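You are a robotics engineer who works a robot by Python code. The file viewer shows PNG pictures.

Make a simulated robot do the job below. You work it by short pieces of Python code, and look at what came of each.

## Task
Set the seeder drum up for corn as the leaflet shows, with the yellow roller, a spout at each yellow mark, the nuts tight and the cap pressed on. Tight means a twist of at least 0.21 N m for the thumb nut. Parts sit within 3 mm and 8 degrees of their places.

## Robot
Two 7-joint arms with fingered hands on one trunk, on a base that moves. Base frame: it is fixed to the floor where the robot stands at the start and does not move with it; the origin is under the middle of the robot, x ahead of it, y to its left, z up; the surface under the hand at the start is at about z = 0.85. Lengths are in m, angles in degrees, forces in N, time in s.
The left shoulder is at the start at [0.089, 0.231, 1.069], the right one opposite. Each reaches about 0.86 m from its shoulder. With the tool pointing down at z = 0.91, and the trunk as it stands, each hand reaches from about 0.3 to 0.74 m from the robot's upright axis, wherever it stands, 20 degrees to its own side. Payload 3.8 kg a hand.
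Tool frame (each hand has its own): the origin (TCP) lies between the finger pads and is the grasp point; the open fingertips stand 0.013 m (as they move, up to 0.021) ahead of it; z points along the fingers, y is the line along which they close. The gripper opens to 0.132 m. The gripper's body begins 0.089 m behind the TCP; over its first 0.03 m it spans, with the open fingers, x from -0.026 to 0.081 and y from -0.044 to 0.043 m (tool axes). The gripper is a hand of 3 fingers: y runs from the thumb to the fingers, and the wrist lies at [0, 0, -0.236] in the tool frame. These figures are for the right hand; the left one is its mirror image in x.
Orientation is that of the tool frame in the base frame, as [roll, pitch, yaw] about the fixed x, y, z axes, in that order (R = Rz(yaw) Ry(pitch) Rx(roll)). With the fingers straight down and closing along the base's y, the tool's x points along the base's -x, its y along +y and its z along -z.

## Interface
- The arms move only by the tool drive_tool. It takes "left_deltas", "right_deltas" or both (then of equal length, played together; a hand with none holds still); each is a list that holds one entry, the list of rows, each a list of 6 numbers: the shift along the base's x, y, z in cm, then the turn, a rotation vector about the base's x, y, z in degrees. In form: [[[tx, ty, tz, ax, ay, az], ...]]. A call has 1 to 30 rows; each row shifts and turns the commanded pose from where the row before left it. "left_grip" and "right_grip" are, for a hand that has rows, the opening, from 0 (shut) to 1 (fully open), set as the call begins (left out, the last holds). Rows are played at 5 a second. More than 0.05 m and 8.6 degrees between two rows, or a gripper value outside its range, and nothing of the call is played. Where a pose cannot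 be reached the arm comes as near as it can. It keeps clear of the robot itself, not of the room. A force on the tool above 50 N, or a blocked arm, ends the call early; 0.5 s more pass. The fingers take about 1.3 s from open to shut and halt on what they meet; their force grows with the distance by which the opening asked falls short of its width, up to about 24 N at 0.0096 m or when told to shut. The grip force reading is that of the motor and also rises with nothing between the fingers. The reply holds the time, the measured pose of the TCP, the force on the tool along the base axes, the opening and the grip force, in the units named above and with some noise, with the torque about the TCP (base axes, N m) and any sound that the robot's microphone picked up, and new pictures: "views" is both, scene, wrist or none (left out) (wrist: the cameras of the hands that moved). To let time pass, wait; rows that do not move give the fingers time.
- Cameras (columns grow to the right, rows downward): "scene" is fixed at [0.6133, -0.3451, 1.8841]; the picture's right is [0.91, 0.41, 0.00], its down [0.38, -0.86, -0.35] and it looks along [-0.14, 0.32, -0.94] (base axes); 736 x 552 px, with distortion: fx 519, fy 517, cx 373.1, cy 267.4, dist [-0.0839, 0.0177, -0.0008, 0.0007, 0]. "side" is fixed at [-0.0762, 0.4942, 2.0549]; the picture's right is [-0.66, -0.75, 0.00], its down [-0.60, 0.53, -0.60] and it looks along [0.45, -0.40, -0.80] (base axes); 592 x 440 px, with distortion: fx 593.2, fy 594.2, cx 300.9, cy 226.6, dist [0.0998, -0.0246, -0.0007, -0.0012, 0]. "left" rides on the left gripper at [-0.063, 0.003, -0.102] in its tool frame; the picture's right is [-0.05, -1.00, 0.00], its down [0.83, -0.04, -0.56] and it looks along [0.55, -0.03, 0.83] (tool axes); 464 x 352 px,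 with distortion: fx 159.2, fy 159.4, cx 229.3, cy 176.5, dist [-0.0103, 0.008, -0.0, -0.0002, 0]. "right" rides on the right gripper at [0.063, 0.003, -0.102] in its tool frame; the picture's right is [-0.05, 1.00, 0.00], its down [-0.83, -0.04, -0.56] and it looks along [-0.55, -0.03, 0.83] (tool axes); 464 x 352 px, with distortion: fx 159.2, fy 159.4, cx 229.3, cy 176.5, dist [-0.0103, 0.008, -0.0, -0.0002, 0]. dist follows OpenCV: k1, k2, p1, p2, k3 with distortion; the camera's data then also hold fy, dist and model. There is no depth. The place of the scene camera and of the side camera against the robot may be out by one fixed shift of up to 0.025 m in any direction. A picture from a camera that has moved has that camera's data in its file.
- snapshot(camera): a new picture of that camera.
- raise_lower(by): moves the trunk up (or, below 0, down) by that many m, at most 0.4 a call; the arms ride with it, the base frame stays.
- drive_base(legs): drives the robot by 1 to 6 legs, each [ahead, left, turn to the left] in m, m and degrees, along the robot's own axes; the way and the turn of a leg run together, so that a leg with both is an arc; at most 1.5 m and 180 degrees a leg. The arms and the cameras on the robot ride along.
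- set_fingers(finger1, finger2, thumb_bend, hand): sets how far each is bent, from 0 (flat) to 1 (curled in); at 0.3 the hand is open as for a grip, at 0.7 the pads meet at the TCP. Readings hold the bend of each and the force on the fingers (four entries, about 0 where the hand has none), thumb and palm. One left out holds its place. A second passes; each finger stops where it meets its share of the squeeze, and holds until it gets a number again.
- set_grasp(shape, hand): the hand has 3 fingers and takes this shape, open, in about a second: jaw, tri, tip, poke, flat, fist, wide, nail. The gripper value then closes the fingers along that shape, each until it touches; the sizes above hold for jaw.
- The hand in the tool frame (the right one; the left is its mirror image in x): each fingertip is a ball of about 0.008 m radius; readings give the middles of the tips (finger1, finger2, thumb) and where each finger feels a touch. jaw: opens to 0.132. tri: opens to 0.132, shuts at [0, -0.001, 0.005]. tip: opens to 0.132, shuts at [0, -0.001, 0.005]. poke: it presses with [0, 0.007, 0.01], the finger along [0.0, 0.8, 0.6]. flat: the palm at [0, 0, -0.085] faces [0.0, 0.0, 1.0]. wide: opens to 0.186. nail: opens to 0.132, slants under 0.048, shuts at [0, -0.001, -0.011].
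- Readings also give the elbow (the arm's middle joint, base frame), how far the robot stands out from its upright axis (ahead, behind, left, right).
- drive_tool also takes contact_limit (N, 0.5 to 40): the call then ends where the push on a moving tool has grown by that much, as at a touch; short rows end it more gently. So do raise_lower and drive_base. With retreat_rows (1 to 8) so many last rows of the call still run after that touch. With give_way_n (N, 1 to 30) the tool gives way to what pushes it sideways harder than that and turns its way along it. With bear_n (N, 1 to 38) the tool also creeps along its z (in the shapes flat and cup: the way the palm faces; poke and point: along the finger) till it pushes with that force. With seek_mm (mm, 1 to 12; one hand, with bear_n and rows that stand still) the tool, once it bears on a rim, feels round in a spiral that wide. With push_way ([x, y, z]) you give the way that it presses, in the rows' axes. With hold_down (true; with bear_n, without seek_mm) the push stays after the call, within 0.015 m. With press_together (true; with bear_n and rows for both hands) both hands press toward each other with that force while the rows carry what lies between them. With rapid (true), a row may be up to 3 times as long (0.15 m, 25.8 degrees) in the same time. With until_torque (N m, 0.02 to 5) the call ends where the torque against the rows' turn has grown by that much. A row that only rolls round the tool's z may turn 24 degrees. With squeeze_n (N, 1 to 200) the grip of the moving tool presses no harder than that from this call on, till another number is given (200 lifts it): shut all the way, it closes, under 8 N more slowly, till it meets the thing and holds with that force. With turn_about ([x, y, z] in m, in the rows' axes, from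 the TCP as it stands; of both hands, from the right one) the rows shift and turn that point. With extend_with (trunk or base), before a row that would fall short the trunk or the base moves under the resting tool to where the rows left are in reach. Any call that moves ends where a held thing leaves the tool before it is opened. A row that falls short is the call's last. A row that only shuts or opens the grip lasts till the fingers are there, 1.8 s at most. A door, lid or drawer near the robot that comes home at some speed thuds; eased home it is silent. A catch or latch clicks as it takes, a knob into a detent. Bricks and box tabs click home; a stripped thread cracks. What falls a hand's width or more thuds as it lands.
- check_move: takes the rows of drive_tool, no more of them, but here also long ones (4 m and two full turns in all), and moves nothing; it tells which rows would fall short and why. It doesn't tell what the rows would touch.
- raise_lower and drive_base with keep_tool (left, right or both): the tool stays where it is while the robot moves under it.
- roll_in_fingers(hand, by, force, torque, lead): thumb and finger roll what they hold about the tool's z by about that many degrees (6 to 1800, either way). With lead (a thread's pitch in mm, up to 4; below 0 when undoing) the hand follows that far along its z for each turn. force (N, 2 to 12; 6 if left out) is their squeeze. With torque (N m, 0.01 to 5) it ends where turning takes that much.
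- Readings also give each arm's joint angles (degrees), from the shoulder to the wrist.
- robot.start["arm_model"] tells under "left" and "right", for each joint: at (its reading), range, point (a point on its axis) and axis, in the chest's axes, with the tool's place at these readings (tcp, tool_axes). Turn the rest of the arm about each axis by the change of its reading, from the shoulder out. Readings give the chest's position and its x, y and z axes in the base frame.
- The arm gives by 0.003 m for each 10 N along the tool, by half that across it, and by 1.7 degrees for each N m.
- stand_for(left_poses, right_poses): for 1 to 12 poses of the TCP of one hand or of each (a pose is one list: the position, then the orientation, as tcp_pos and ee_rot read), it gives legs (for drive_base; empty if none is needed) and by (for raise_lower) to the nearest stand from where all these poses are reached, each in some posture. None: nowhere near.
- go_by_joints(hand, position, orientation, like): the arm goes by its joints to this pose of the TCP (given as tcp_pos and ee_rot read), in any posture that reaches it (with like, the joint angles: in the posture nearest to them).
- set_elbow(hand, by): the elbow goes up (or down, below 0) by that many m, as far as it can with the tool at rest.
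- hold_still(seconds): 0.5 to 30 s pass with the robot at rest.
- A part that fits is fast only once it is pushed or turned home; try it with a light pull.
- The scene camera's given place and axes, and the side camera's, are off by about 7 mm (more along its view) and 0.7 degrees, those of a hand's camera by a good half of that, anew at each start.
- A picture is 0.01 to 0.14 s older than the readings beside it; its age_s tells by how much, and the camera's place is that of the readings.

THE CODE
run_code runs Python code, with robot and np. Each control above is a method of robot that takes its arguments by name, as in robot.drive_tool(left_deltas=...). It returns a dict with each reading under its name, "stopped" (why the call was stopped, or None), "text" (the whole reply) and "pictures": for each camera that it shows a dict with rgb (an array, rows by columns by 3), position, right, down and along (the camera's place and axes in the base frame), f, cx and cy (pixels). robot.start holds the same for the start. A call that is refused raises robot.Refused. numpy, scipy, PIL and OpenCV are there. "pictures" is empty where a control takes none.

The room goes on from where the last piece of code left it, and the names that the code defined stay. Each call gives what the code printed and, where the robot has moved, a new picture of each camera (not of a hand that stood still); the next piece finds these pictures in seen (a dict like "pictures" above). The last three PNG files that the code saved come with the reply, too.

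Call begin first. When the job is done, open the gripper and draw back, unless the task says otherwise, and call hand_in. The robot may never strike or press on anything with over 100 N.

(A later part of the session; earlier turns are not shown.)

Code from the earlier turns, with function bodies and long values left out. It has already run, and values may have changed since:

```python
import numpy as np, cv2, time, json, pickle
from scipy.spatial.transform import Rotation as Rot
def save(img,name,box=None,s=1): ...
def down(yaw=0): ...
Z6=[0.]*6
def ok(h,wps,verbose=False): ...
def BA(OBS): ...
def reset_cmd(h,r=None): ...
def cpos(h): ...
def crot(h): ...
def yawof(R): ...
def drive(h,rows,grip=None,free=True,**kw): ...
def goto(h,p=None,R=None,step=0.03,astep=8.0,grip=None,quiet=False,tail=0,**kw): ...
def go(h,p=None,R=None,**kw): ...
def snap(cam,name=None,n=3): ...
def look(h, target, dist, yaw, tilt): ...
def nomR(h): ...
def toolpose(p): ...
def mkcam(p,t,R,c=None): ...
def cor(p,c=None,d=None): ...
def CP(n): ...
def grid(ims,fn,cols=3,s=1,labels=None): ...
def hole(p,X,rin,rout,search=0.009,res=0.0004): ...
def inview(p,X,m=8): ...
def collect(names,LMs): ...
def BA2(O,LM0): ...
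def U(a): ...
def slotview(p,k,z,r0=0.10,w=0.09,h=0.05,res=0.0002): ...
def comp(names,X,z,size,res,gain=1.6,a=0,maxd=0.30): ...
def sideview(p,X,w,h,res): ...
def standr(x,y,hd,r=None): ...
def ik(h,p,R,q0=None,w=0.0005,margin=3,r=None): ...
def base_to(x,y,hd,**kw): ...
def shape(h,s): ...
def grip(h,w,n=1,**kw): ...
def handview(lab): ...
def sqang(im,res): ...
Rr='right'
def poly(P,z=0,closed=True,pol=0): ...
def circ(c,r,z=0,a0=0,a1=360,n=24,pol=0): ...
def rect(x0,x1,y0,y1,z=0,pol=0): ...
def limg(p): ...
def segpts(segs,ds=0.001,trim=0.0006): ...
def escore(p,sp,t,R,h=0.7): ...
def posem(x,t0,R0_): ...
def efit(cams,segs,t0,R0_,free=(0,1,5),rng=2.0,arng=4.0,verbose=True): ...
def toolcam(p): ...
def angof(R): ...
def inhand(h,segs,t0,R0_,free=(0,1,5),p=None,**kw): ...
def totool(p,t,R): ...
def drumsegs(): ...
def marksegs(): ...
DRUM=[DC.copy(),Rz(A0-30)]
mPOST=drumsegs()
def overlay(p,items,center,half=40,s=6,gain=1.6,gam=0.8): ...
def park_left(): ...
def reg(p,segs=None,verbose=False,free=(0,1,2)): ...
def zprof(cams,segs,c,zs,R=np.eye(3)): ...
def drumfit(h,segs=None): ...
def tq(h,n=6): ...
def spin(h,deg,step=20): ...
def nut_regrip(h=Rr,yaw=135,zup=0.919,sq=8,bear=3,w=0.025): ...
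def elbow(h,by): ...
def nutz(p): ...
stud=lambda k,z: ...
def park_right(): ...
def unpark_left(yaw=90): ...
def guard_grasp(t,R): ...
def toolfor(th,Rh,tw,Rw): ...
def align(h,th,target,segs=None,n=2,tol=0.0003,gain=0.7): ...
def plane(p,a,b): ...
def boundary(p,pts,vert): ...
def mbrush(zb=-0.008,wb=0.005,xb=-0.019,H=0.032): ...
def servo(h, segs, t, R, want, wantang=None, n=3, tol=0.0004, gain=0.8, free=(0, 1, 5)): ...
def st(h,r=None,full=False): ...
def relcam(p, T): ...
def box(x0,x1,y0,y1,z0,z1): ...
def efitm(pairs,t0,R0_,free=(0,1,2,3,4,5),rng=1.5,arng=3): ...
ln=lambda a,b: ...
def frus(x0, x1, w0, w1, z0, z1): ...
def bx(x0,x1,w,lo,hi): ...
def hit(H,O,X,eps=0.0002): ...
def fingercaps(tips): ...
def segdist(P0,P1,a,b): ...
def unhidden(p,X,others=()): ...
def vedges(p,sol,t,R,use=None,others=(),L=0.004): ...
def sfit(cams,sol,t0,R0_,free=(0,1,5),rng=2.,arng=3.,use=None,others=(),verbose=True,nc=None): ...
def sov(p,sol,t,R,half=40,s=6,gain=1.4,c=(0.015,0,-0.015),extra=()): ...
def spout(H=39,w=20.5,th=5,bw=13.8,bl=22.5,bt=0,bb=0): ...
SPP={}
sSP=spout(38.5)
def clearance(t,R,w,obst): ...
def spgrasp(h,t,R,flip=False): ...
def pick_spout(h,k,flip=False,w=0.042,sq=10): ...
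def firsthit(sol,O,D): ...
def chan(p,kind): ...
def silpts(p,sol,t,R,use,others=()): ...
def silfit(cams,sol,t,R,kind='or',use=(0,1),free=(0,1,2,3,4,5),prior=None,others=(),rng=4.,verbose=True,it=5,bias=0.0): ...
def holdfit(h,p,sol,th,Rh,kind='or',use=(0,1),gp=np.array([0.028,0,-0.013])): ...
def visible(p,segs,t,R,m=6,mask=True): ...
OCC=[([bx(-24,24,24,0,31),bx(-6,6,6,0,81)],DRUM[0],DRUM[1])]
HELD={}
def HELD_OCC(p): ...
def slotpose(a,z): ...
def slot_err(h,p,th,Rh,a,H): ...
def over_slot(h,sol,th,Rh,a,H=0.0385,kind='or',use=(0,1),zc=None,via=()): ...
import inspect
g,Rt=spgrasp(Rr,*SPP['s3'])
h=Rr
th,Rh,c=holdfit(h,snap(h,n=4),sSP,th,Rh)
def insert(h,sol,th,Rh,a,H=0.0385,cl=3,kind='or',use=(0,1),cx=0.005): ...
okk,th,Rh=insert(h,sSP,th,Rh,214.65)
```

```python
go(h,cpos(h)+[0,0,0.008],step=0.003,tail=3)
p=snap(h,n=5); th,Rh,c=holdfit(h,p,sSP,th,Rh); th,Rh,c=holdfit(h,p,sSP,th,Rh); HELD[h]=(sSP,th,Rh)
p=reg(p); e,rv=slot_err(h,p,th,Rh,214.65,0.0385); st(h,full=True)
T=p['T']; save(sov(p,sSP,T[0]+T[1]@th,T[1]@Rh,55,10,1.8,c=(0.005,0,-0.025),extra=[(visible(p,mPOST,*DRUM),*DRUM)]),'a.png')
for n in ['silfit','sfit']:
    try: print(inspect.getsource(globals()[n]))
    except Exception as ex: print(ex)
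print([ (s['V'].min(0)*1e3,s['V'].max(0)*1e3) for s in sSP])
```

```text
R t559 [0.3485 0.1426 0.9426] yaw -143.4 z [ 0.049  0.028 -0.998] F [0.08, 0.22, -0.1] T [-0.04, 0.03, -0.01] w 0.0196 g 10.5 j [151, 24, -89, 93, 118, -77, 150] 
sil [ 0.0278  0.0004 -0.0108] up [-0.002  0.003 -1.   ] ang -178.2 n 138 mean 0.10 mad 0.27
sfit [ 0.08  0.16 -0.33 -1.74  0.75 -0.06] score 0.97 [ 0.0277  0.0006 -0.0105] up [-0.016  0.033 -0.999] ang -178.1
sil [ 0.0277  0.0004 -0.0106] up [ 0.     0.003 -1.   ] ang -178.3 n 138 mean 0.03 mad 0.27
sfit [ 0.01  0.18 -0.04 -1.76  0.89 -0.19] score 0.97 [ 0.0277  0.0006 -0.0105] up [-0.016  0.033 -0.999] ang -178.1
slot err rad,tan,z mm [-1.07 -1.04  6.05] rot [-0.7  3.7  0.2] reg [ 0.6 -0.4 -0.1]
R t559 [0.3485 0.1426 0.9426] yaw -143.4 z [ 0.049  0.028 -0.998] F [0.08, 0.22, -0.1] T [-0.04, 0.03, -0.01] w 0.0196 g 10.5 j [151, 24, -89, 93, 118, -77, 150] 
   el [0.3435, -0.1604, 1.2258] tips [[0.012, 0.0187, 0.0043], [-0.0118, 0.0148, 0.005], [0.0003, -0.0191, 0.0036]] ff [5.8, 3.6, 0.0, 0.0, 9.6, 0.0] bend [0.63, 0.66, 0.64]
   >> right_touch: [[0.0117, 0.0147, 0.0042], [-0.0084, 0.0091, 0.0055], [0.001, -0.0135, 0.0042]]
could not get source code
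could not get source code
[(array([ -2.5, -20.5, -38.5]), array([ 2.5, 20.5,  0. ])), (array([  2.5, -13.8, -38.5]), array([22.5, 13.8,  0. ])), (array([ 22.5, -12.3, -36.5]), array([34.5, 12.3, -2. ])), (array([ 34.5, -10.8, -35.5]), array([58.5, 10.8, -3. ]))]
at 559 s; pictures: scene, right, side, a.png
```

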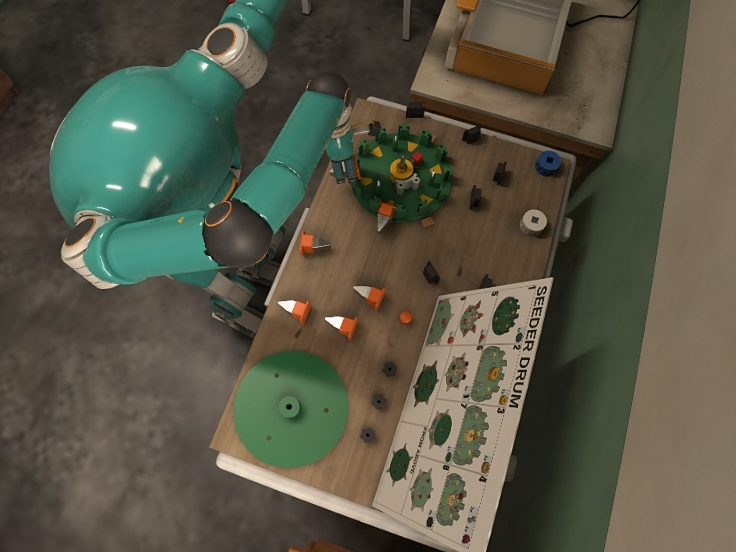

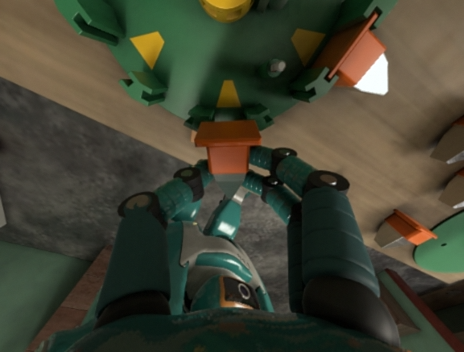

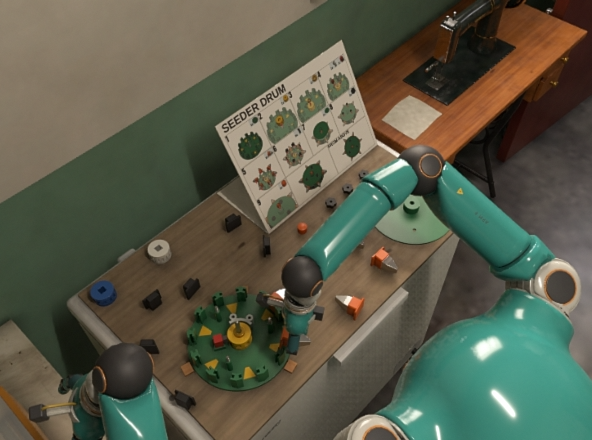

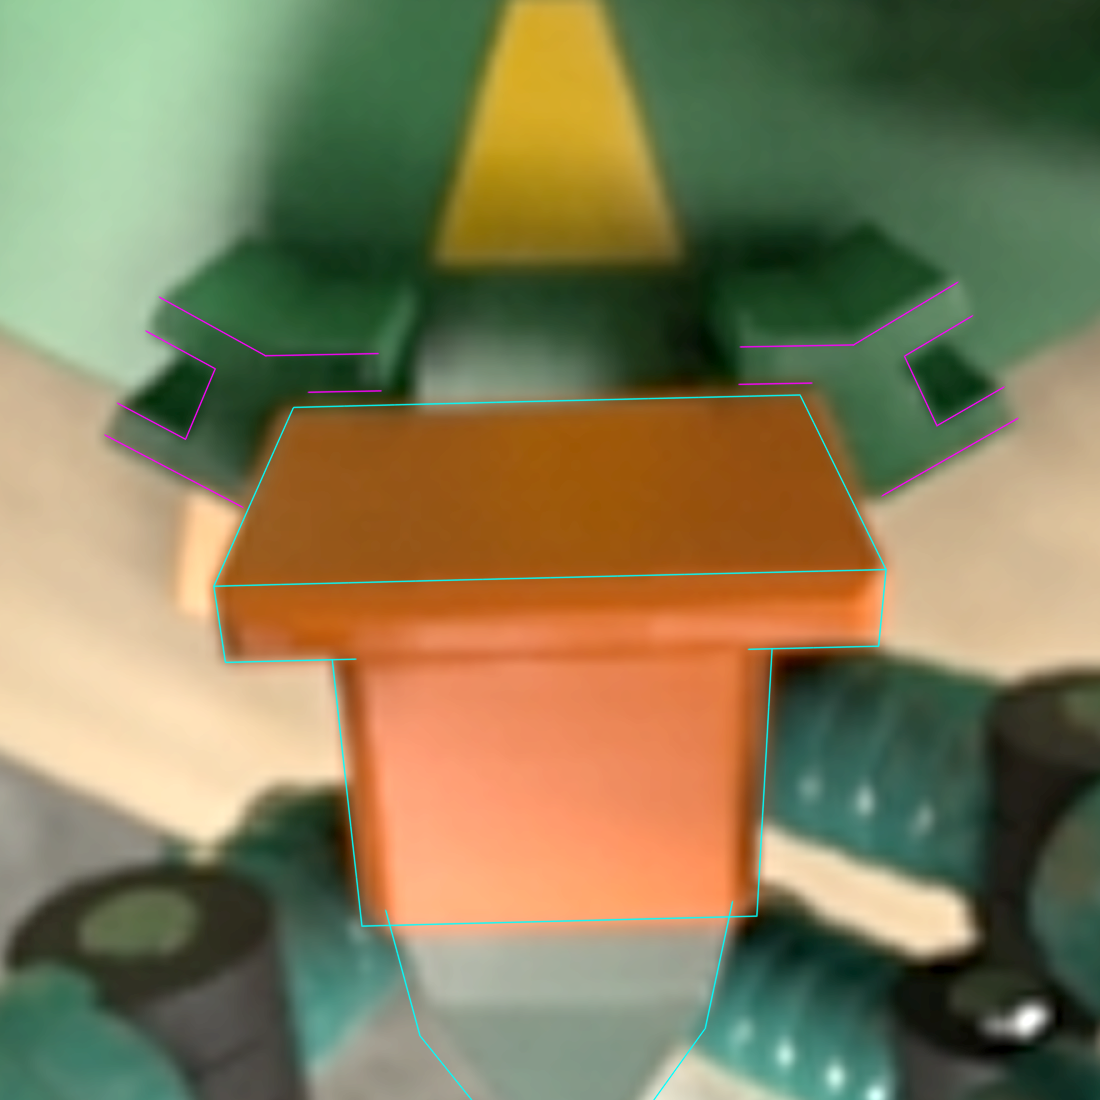

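```python
def hfit(p,sol,th,Rh,kind='or',use=(0,1),bias=0.45):
    c=toolcam(p)
    return silfit([c],sol,th,Rh,kind,use,bias=bias,prior=(th,Rh,np.array([3,3,1.0,6,6,6.])),rng=4,it=5,verbose=False)
def level(h,th,Rh,a,H,z=0.004,rad=0.0):
    p=reg(snap(h,n=4)); off=cpos(h)-p['T'][0]
    tw,Rw=slotpose(a,0.91+z+H); Rt=Rw@Rh.T; pt=tw+Rw[:,0]*rad-Rt@th
    go(h,pt+off,Rt,step=0.003,astep=2,tail=2,contact_limit=3,quiet=True)
def dip(h,sol,th,Rh,a,H=0.0385,kind='or',use=(0,1),cx=0.005,aim=(0.0002,0),tries=5,bias=0.45):
    tw,Rw=slotpose(a,0.91); aim=np.array(aim); bot=lambda t,R:t+R@[0,0,-H]
    for k in range(tries):
        for i in range(4):
            p=snap(h,n=4); th,Rh=hfit(p,sol,th,Rh,kind,use,bias); HELD[h]=(sol,th,Rh); p=reg(p); e,rv=slot_err(h,p,th,Rh,a,H)
            er=e[:2]-aim
            if np.abs(er).max()<0.00045 and e[2]<0.003: break
            dz=-np.clip(e[2]-0.002,-0.001,0.003)
            if i==3: break
            d=-Rw@np.r_[er,0]*0.6; drive(h,[[d[0]*100,d[1]*100,dz*100,0,0,0],Z6,Z6],free=False)
        d=-Rw@np.r_[er,0]*0.3; dz=e[2]+0.0022
        r=go(h,cpos(h)+d+[0,0,-dz],step=0.0015,contact_limit=3,tail=2,quiet=True)
        p=snap(h,n=4); t2,R2=hfit(p,sol,th,Rh,kind,use,bias); p=reg(p); print(' dip:',end=' '); e,rv=slot_err(h,p,t2,R2,a,H)
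        mv=(bot(t2,R2)-bot(th,Rh))*1e3; print('   moved in hand',mv.round(2),r['stopped'])
        if np.linalg.norm(mv)<0.9 and not r['stopped']:
            r=go(h,cpos(h)+[0,0,-0.004],step=0.0015,contact_limit=3,tail=2,quiet=True)
            p=snap(h,n=4); t2,R2=hfit(p,sol,t2,R2,kind,use,bias); p=reg(p); print(' dip2:',end=' '); e,rv=slot_err(h,p,t2,R2,a,H)
            mv=(bot(t2,R2)-bot(th,Rh))*1e3; print('   moved in hand',mv.round(2),r['stopped']); dz+=0.004
            if e[2]<-0.003 and not r['stopped'] and np.linalg.norm(mv)<2:
                T=p['T']; IM['dip']=sov(p,sol,T[0]+T[1]@t2,T[1]@R2,65,5,1.5,c=(cx,0,-0.025),extra=[(visible(p,mPOST,*DRUM),*DRUM)])
                return True,t2,R2,e
        T=p['T']; IM['dip']=sov(p,sol,T[0]+T[1]@t2,T[1]@R2,65,5,1.5,c=(cx,0,-0.025),extra=[(visible(p,mPOST,*DRUM),*DRUM)])
        go(h,cpos(h)+[0,0,dz],step=0.003,tail=2,quiet=True)
    return False,th,Rh,e
def seat(h,sol,th,Rh,a,e,H=0.0385,cx=0.005,cl=3):
    r=go(h,cpos(h)+[0,0,-0.0408-e[2]],step=0.0025,contact_limit=cl,tail=2); print(r['stopped'])
    p=reg(snap(h,n=4)); e,rv=slot_err(h,p,th,Rh,a,H)
    grid([IM['dip'],sov(p,sol,*slotpose(a,0.87+H),65,5,1.5,c=(cx,0,-0.015),extra=[(visible(p,mPOST,*DRUM),*DRUM)])],'a.png',2)
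    return e
IM={}
th,Rh=hfit(snap(h,n=5),sSP,th,Rh); HELD[h]=(sSP,th,Rh)
level(h,th,Rh,214.65,0.0385)
okk,th,Rh,e=dip(h,sSP,th,Rh,214.65,tries=3); print(okk)
if okk: seat(h,sSP,th,Rh,214.65,e)
else: save(IM['dip'],'a.png')
```

```text
slot err rad,tan,z mm [-0.35 -0.17  3.21] rot [ 0.4 -0.2  0.3] reg [ 0.5 -0.4 -0.4]
slot err rad,tan,z mm [ 0.07 -0.01  1.13] rot [-0.5 -1.8 -0.3] reg [ 0.6 -0.2 -0.6]
 dip: slot err rad,tan,z mm [ 0.99  0.94 -2.24] rot [-0.7 -1.8 -0.4] reg [ 0.6 -0.3 -0.1]
   moved in hand [ 0.03 -0.16 -0.  ] None
 dip2: slot err rad,tan,z mm [ 1.21 -0.27 -5.17] rot [-0.9 -2.6 -0.8] reg [ 0.5 -0.3 -0.2]
   moved in hand [-0.23 -0.34  0.08] None
True
R t567 [0.3492 0.1417 0.8988] yaw -143.6 z [ 0.007 -0.004 -1.   ] F [-2.06, -1.23, 2.0] T [-0.02, 0.01, -0.03] w 0.0189 g 10.3 j [146, 22, -91, 92, 116, -75, 150] STOP: stopped in row 17 (right hand): the force on the tool changed by as much as was asked; the commanded pose now 
stopped in row 17 (right hand): the force on the tool changed by as much as was asked; the commanded pose now lies on the row's line, as far along as the tool got
slot err rad,tan,z mm [  0.98  -0.07 -40.34] rot [-0.9 -2.6 -0.9] reg [ 0.4 -0.  -0.4]
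at 567 s; pictures: scene, right, side, a.png
```

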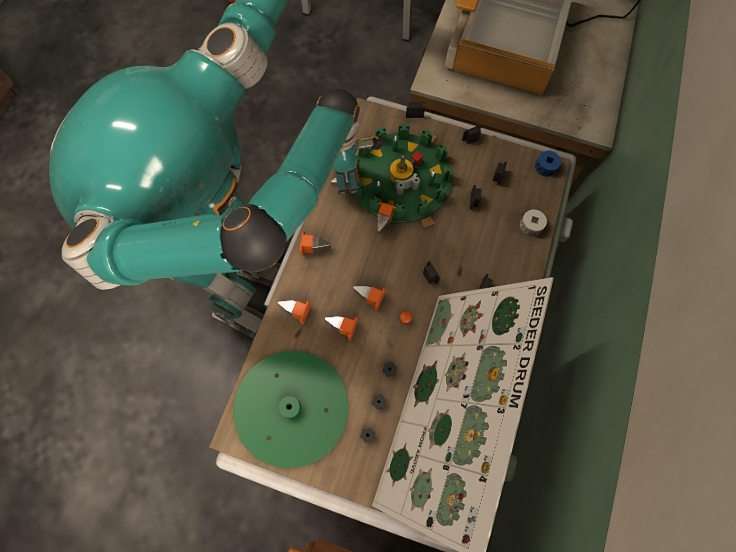

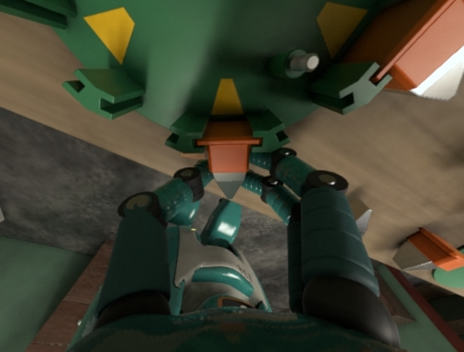

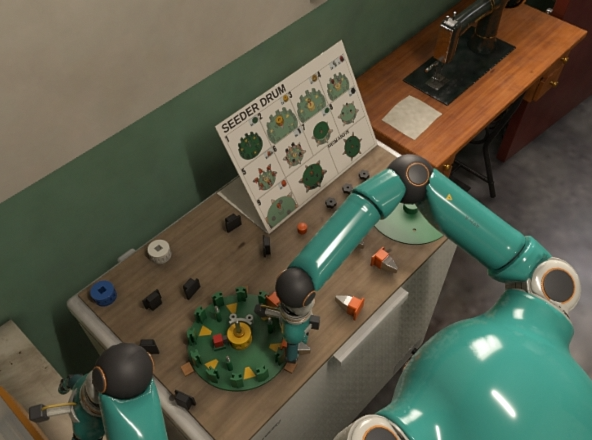

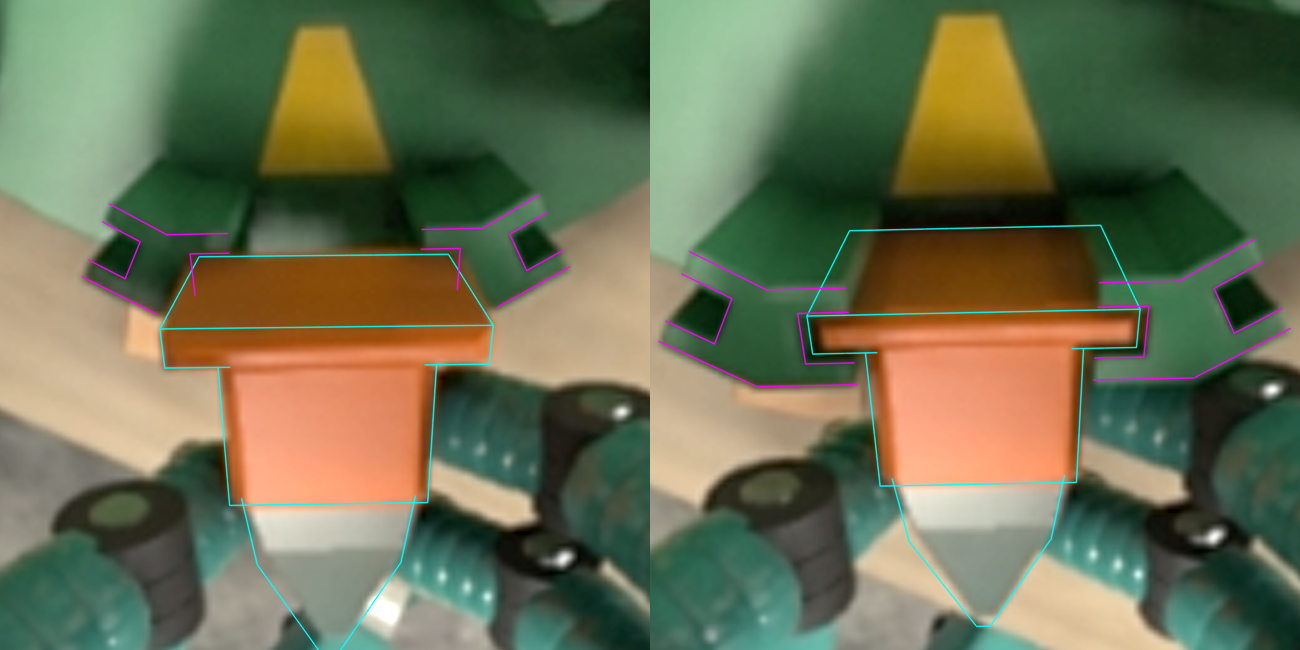

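```python
def release(h,sol,a,H=0.0385,w=0.040,cx=0.015,yaw=None):
    grip(h,w,2); HELD.pop(h,None)
    go(h,cpos(h)+[0,0,0.036],step=0.008,tail=2,contact_limit=4,quiet=True)
    p=reg(snap(h,n=4)); tw,Rw=slotpose(a,0.87+H)
    t,R=sfit([p],sol,tw,Rw,free=(0,1,2,5),rng=1.0,arng=2)
    print('seated err',(Rw.T@(t-tw)*1e3).round(2)); OCC.append((sol,tw,Rw))
    IM['rel']=sov(p,sol,tw,Rw,55,6,1.5,c=(cx,0,-0.015),extra=[(visible(p,mPOST,*DRUM),*DRUM)]); save(IM['rel'],'r.png')
release(h,sSP,214.65)
g,Rt=spgrasp(Rr,*SPP['s6'])
go(h,np.r_[cpos(h)[:2],0.965],down(-145),step=0.015,quiet=True)
go(h,np.r_[g[:2],0.965],down(-165),step=0.025,astep=8,quiet=True)
go(h,np.r_[g[:2],0.95],Rt,step=0.025,astep=8)
th,Rh=pick_spout(h,'s6',w=0.042)
th,Rh,c=holdfit(h,snap(h,n=4),sSP,th,Rh)
```

```text
sfit [ 0.86  1.54 -3.83  0.    0.   -0.88] score 0.83 [0.3727 0.1562 0.9047] up [0. 0. 1.] ang -146.2
seated err [ 0.86  1.54 -3.83]
R t575 [ 0.4726 -0.1508  0.9508] yaw -175.1 z [-0.002  0.003 -1.   ] F [0.4, -0.2, 0.1] T [-0.02, 0.01, -0.02] w 0.0389 g 0.0 j [142, 68, -96, 105, 115, -85, 148] 
sfit [ 0.73  0.07  0.    0.    0.   -0.46] score 0.93 [ 0.4993 -0.1479  0.9005] up [0. 0. 1.] ang -175.6
R t578 [ 0.4733 -0.1514  0.8921] yaw -175.4 z [ 0.002 -0.005 -1.   ] F [0.3, 0.27, -0.13] T [-0.01, -0.01, -0.02] w 0.0408 g 0.0 j [137, 67, -99, 108, 109, -78, 151] 
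sfit [-0.36  0.16  0.    0.    0.    0.42] score 0.87 [ 0.4997 -0.148   0.9005] up [0. 0. 1.] ang -175.1
before [27.2053 -1.809  -8.7328]
R t582 [ 0.4734 -0.1515  0.8922] yaw -175.4 z [ 0.002 -0.005 -1.   ] F [-0.09, -0.06, 0.23] T [0.0, -0.02, 0.01] w 0.0213 g 10.5 j [137, 67, -99, 108, 109, -78, 151] 
   el [0.3259, -0.405, 1.1787] tips [[0.0123, 0.0192, 0.0055], [-0.012, 0.0144, 0.0043], [0.0001, -0.0204, 0.0044]] ff [4.1, 3.5, 0.0, 0.0, 7.8, 0.1] bend [0.63, 0.67, 0.63]
   >> right_touch: [[0.0116, 0.0135, 0.0048], [-0.0092, 0.0079, 0.0053], [0.0009, -0.0132, 0.0029]]
sfit [-1.15  1.93  0.    0.    0.   -2.27] score 0.91 [ 0.0284  0.0001 -0.0087] up [ 0.002  0.004 -1.   ] ang -178.0
sfit [-0.09  0.18  0.   -1.4  -1.13  0.03] score 0.92 [ 0.0284  0.0003 -0.0087] up [ 0.021  0.03  -0.999] ang -178.0
R t584 [ 0.4729 -0.1511  0.9114] yaw -175.5 z [ 0.002 -0.005 -1.   ] F [-0.1, 0.18, -0.13] T [0.0, 0.02, -0.02] w 0.021 g 9.8 j [138, 68, -97, 107, 111, -81, 150] 
sfit [ 0.34  0.07  0.   -0.12  0.73 -0.2 ] score 0.96 [ 0.0281  0.0004 -0.0087] up [ 0.008  0.031 -0.999] ang -177.8
sil [ 0.0297  0.0003 -0.0092] up [ 0.055  0.003 -0.998] ang -177.3 n 138 mean 0.00 mad 0.28
sfit [ 3.3   0.   -2.28 -1.46  4.08  0.78] score 1.02 [ 0.0263  0.0002 -0.0071] up [-0.017  0.026 -1.   ] ang -178.0
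at 584 s; pictures: scene, right, side, r.png, a.png
```

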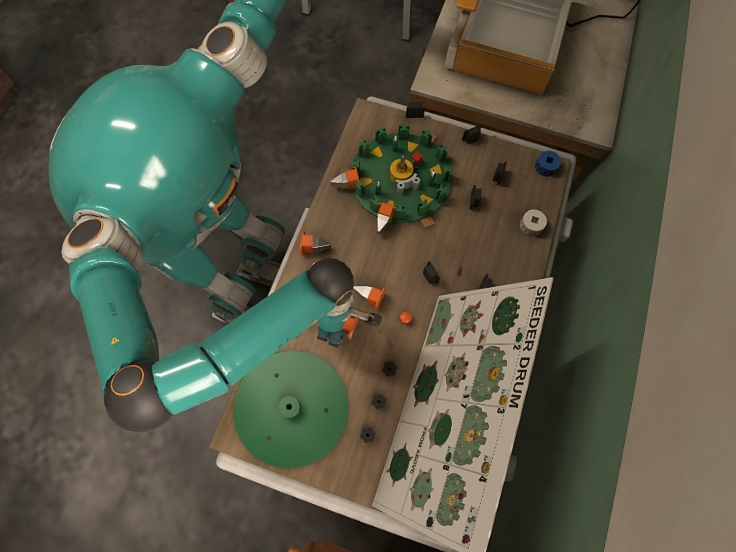

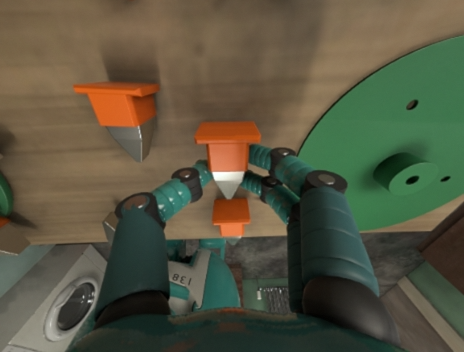

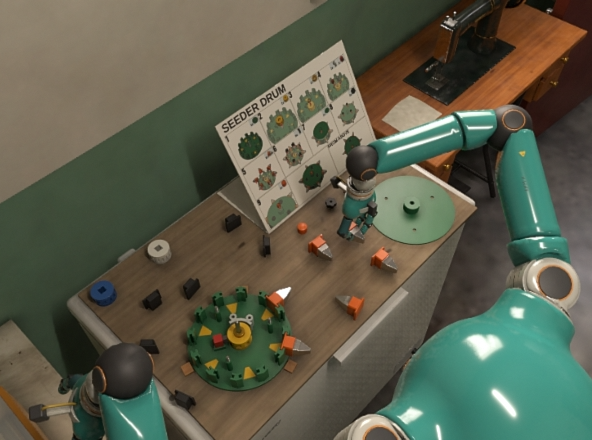

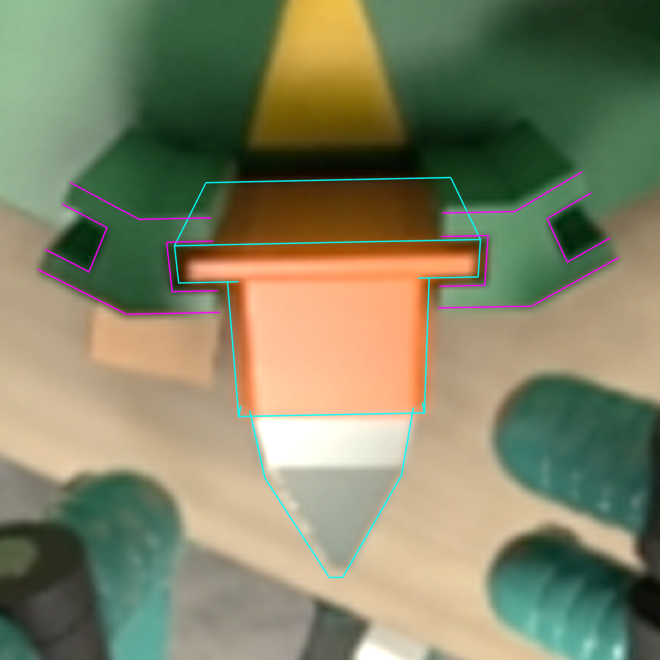

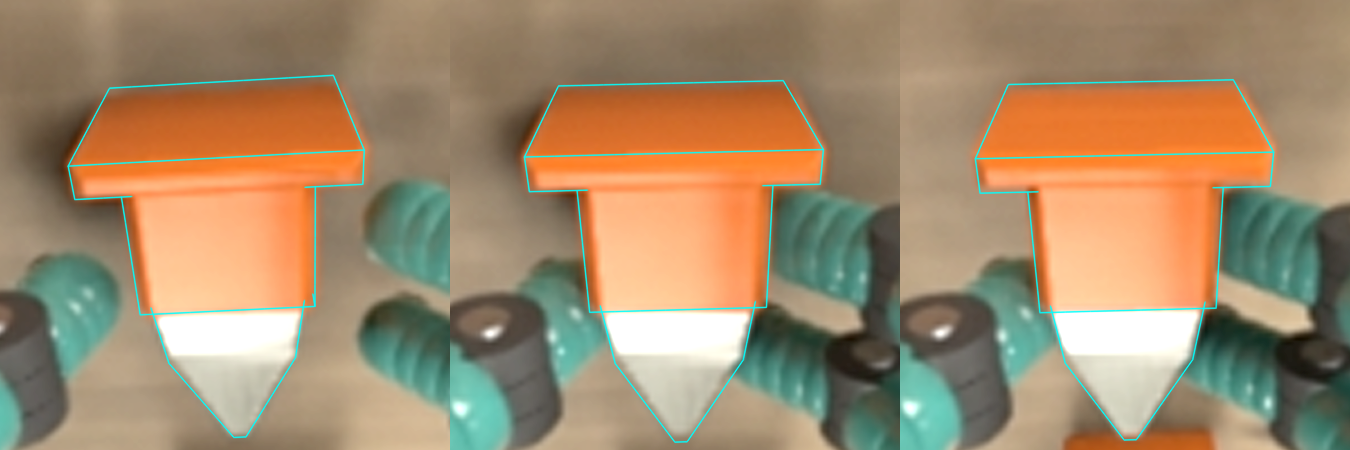

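```python
def carry(h,sol,th,Rh,a,H=0.0385,kind='or',use=(0,1),zc=0.968,via=(),bias=0.45):
    HELD[h]=(sol,th,Rh)
    tw,Rw=slotpose(a,0.925+H); Rt=Rw@Rh.T; pt=tw-Rt@th
    go(h,np.r_[cpos(h)[:2],zc],step=0.012,quiet=True)
    for v in via: go(h,np.r_[v[0],v[1],zc],down(v[2]),step=0.02,astep=6,quiet=True)
    go(h,np.r_[pt[:2],zc],Rt,step=0.02,astep=6,quiet=True)
    go(h,pt,Rt,step=0.005,tail=2)
    p=snap(h,n=5); th,Rh=hfit(p,sol,th,Rh,kind,use,bias); th,Rh=hfit(p,sol,th,Rh,kind,use,bias); HELD[h]=(sol,th,Rh)
    print('inhand',(th*1e3).round(1),Rot.from_matrix(Rh).as_euler('xyz',degrees=True).round(1))
    slot_err(h,reg(p),th,Rh,a,H)
    level(h,th,Rh,a,H,z=0.005,rad=0.0006)
    return th,Rh
th,Rh=hfit(snap(h,n=5),sSP,th,Rh)
th,Rh=carry(h,sSP,th,Rh,334.65,via=[(0.50,-0.02,-100)])
okk,th,Rh,e=dip(h,sSP,th,Rh,334.65,tries=3,aim=(0.0006,0)); print(okk)
if okk: seat(h,sSP,th,Rh,334.65,e)
else: save(IM['dip'],'a.png')
```

```text
right hand would fall short: row 1 (row 1: the arm is stretched; short by 0.033 m and 13.0 degrees; no clear posture reaches the last pose from here; it does with the base 0.1 m ahead and 0.0 to the left; it does with the tool turned by [28.0, -12.0, -2.0] degrees about the base axes; with extend_with the robot looks for a place from which the rows are in reach)
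Traceback (most recent call last):
  File "code99", line 14, in <module>
    th,Rh=carry(h,sSP,th,Rh,334.65,via=[(0.50,-0.02,-100)])
          ~~~~~^^^^^^^^^^^^^^^^^^^^^^^^^^^^^^^^^^^^^^^^^^^^
  File "code99", line 6, in carry
    go(h,np.r_[pt[:2],zc],Rt,step=0.02,astep=6,quiet=True)
    ~~^^^^^^^^^^^^^^^^^^^^^^^^^^^^^^^^^^^^^^^^^^^^^^^^^^^^
Short
at 588 s; pictures: scene, right, side
```

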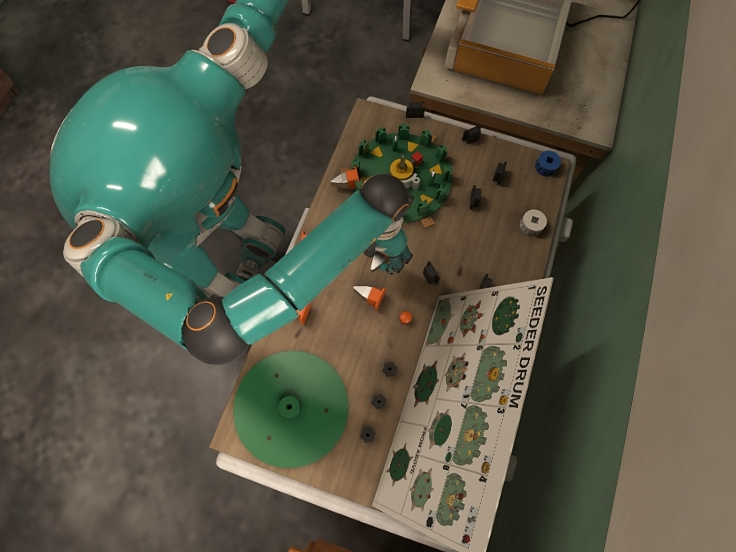

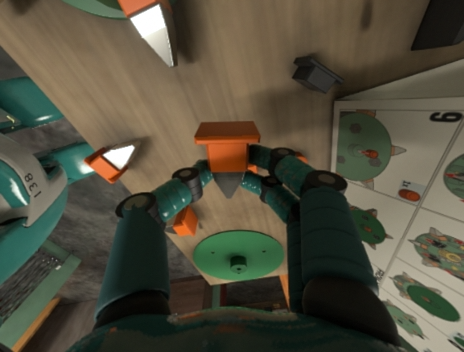

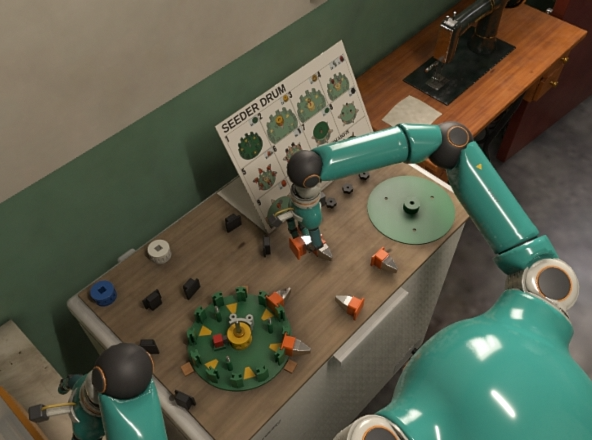

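```python
def p6(p,R): return list(map(float,np.r_[p,Rot.from_matrix(R).as_euler('xyz',degrees=True)]))
tw,Rw=slotpose(334.65,0.925+0.0385); Rt=Rw@Rh.T; pt=tw-Rt@th
r=robot.stand_for(right_poses=[p6(pt+[0.015,0.01,0.015],Rt),p6(pt-[0,0,0.057],Rt)])
print(r['text'])
r=robot.hold_still(seconds=0.5); print(r['text'])
```

```text
legs: [[0.0, 0.075, 0.0], [0.0, 0.0, 30.0]]
by: 0.0
time_s: 588.7
left_tcp_pos: [0.3959, 0.5602, 1.1212]
left_ee_rot: [-171.4, 31.9, -111.0]
left_contact_force: [-1.2, 0.2, -0.4]
left_mean force: [-0.06, 0.04, 0.08]
left_wrist_torque: [0.0, 0.02, -0.03]
left_width: 0.1194
left_grip_force: 0.0
left_shape: jaw
left_bend: [0.34, 0.34, 0.34]
left_finger forces: [0.0, 0.1, 0.1, 0.1, 0.0, 0.0]
left_fingertips: [[-0.0122, 0.0677, 0.0049], [0.012, 0.0681, 0.0053], [0.0001, -0.0698, 0.0042]]
left_joint angles: [132.8, 117.2, -65.1, 105.0, -98.7, 111.7, -14.1]
left_elbow: [0.0855, 0.5394, 1.1438]
right_tcp_pos: [0.503, -0.018, 0.969]
right_ee_rot: [179.8, 0.0, 79.9]
right_contact_force: [0.3, -0.6, -0.7]
right_mean force: [-0.1, 0.18, -0.24]
right_wrist_torque: [0.0, -0.04, -0.02]
right_width: 0.0203
right_grip_force: 9.7
right_shape: tip
right_bend: [0.63, 0.67, 0.63]
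right_finger forces: [4.5, 3.7, 0.1, 0.1, 8.3, 0.0]
right_fingertips: [[0.0123, 0.0192, 0.0055], [-0.012, 0.0144, 0.0043], [0.0001, -0.0204, 0.0044]]
right_touch: [[0.0119, 0.013, 0.0057], [-0.0089, 0.0081, 0.0045], [0.0011, -0.0124, 0.0037]]
right_joint angles: [138.8, 44.9, -85.5, 84.3, 112.7, -91.4, 79.0]
right_elbow: [0.3654, -0.2845, 1.187]
trunk travel left (down, up): [-0.348, 0.133]
robot x, y, heading: [-0.018, -0.0052, -0.3]
stands out: [0.582, 0.28, 0.617, 0.349]
chest position: [0.0296, -0.0033, 1.047]
chest axes: [[0.8721, 0.0014, -0.4894], [-0.0016, 1.0, 0.0], [0.4894, 0.0008, 0.8721]]
stops so far: 1
at 589 s; pictures: scene, side
```

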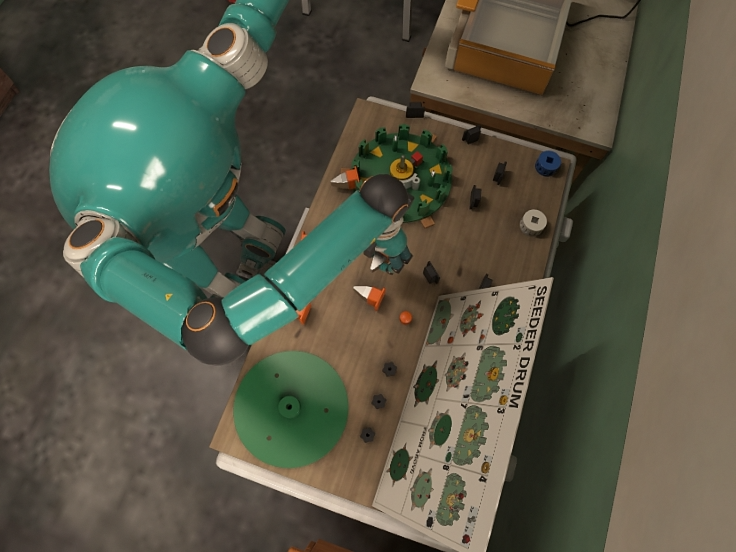

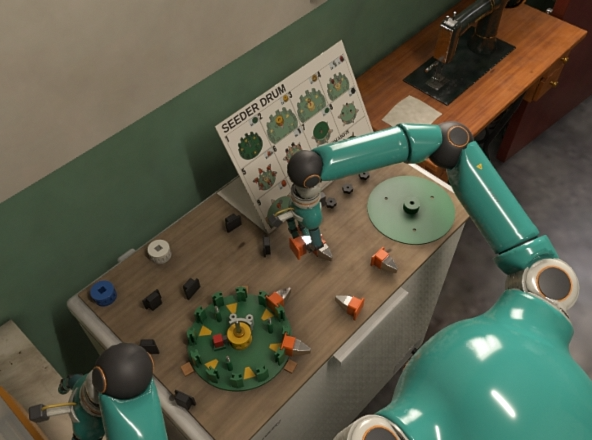

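```python
r=base_to(0.015,0.095,0)
print(r['stands out'])
print(ok(Rr,[(np.r_[pt[:2],0.968],Rt),(pt,Rt),(pt-[0,0,0.057],Rt)],verbose=True))
```

```text
[0.0136, 0.1009, 0.7] [0.0605, 0.098, 1.0453] None
L t591 [0.4256 0.6646 1.122 ] yaw 64.7 z [ 0.324  0.435 -0.84 ] F [-0.04, -0.02, -0.01] T [0.01, -0.04, -0.04] w 0.1194 g 0.1 j [133, 117, -65, 105, -99, 112, -14] 
R t591 [0.5347 0.0858 0.9675] yaw -99.8 z [ 0.003 -0.002 -1.   ] F [0.47, 0.14, -0.24] T [-0.03, 0.01, 0.0] w 0.0203 g 10.1 j [139, 45, -86, 84, 113, -91, 79] 
[0.583, 0.28, 0.617, 0.349]
every row is in reach
True
at 591 s; pictures: scene, right, left, side
```

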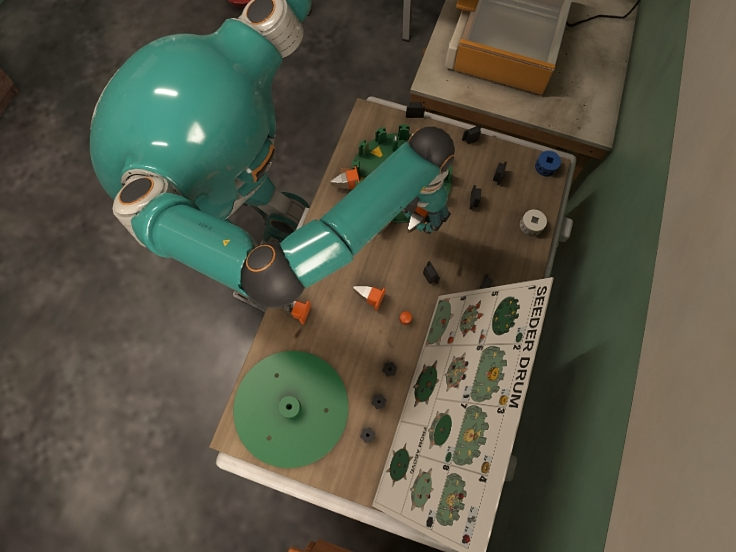

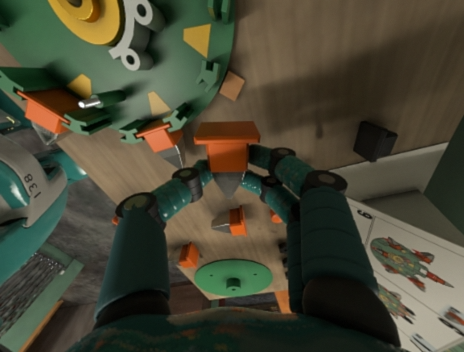

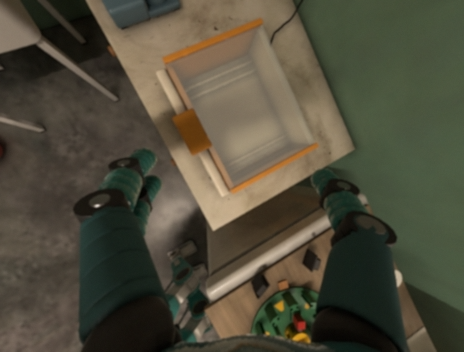

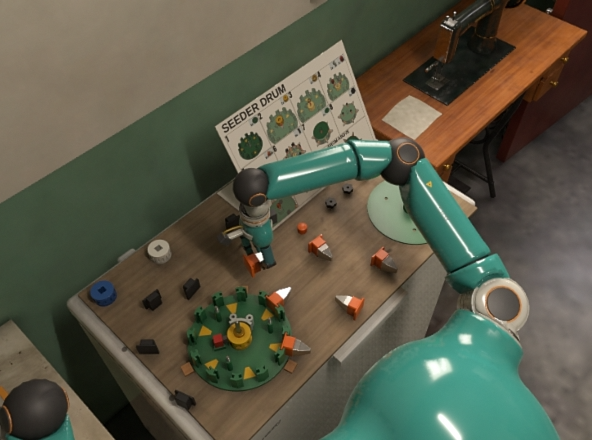

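```python
th,Rh=carry(h,sSP,th,Rh,334.65)
okk,th,Rh,e=dip(h,sSP,th,Rh,334.65,tries=3,aim=(0.0006,0)); print(okk)
if okk: seat(h,sSP,th,Rh,334.65,e)
else: save(IM['dip'],'a.png')
```

```text
R t596 [0.5678 0.1592 0.9527] yaw -22.5 z [-0.053  0.024 -0.998] F [-0.07, 0.2, -0.14] T [0.01, 0.01, 0.04] w 0.0203 g 10.1 j [134, 28, -77, 60, 107, -98, -5] 
inhand [ 29.6   0.3 -10.5] [ 178.8    3.4 -178. ]
slot err rad,tan,z mm [ 1.31 -2.08 15.66] rot [-1.2 -0.2  0.8] reg [ 0.9 -0.9 -0.6]
slot err rad,tan,z mm [0.13 0.78 4.44] rot [ 0.1  0.8 -0.1] reg [ 0.5 -0.9  0.1]
slot err rad,tan,z mm [0.89 0.08 1.91] rot [ 0.2  0.9 -0.2] reg [-0.2 -0.4 -0.9]
 dip: slot err rad,tan,z mm [ 1.01 -0.06 -2.38] rot [ 0.2  0.9 -0. ] reg [ 0.8 -0.9 -0.4]
   moved in hand [-0.1  -0.06  0.12] None
 dip2: slot err rad,tan,z mm [ 1.2   0.55 -6.32] rot [0.  1.5 0. ] reg [ 0.4 -0.5 -0.7]
   moved in hand [ 0.11 -0.14 -0.07] None
True
R t602 [0.5669 0.1595 0.9216] yaw -23.6 z [-0.049  0.044 -0.998] F [-0.1, -0.5, 0.1] T [0.0, 0.02, -0.01] w 0.0202 g 9.8 j [132, 29, -80, 63, 107, -93, -3] STOP: stopped in row 6 (right hand): the force on the tool changed by as much as was asked; the commanded pose now l
stopped in row 6 (right hand): the force on the tool changed by as much as was asked; the commanded pose now lies on the row's line, as far along as the tool got
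slot err rad,tan,z mm [  0.55  -0.34 -15.13] rot [0.  1.4 0.1] reg [ 1.1 -0.2 -0.1]
at 602 s; pictures: scene, right, side, a.png
```

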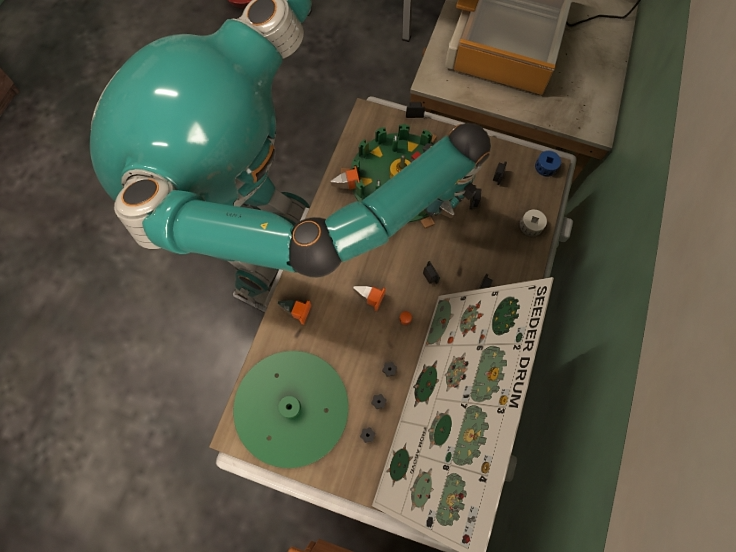

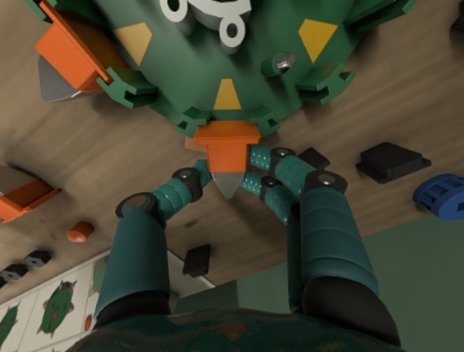

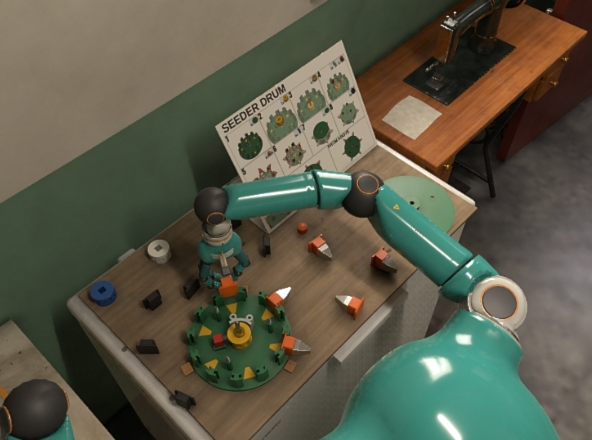

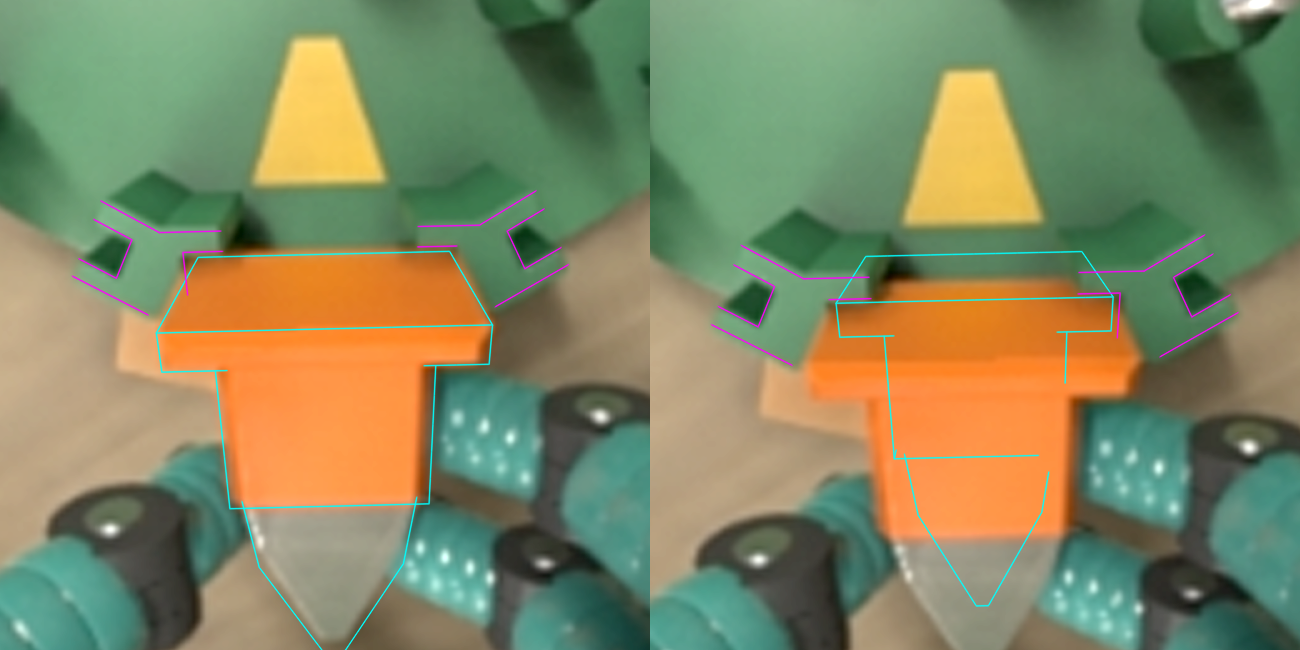

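```python
p=reg(snap(h,n=4)); e,rv=slot_err(h,p,th,Rh,334.65,0.0385)
e=seat(h,sSP,th,Rh,334.65,e,cl=4)
```

```text
slot err rad,tan,z mm [  0.55  -0.34 -15.13] rot [0.  1.4 0.1] reg [ 1.1 -0.2 -0.1]
R t603 [0.5669 0.1595 0.9211] yaw -23.6 z [-0.049  0.044 -0.998] F [0.7, 0.5, 1.7] T [0.03, -0.04, -0.04] w 0.0203 g 10.4 j [132, 29, -80, 63, 107, -93, -3] STOP: stopped in row 3 (right hand): the force on the tool changed by as much as was asked; the commanded pose now l
stopped in row 3 (right hand): the force on the tool changed by as much as was asked; the commanded pose now lies on the row's line, as far along as the tool got
slot err rad,tan,z mm [  0.5   -0.39 -15.56] rot [0.  1.4 0.1] reg [ 1.  -0.3 -0.1]
at 603 s; pictures: scene, side, a.png
```

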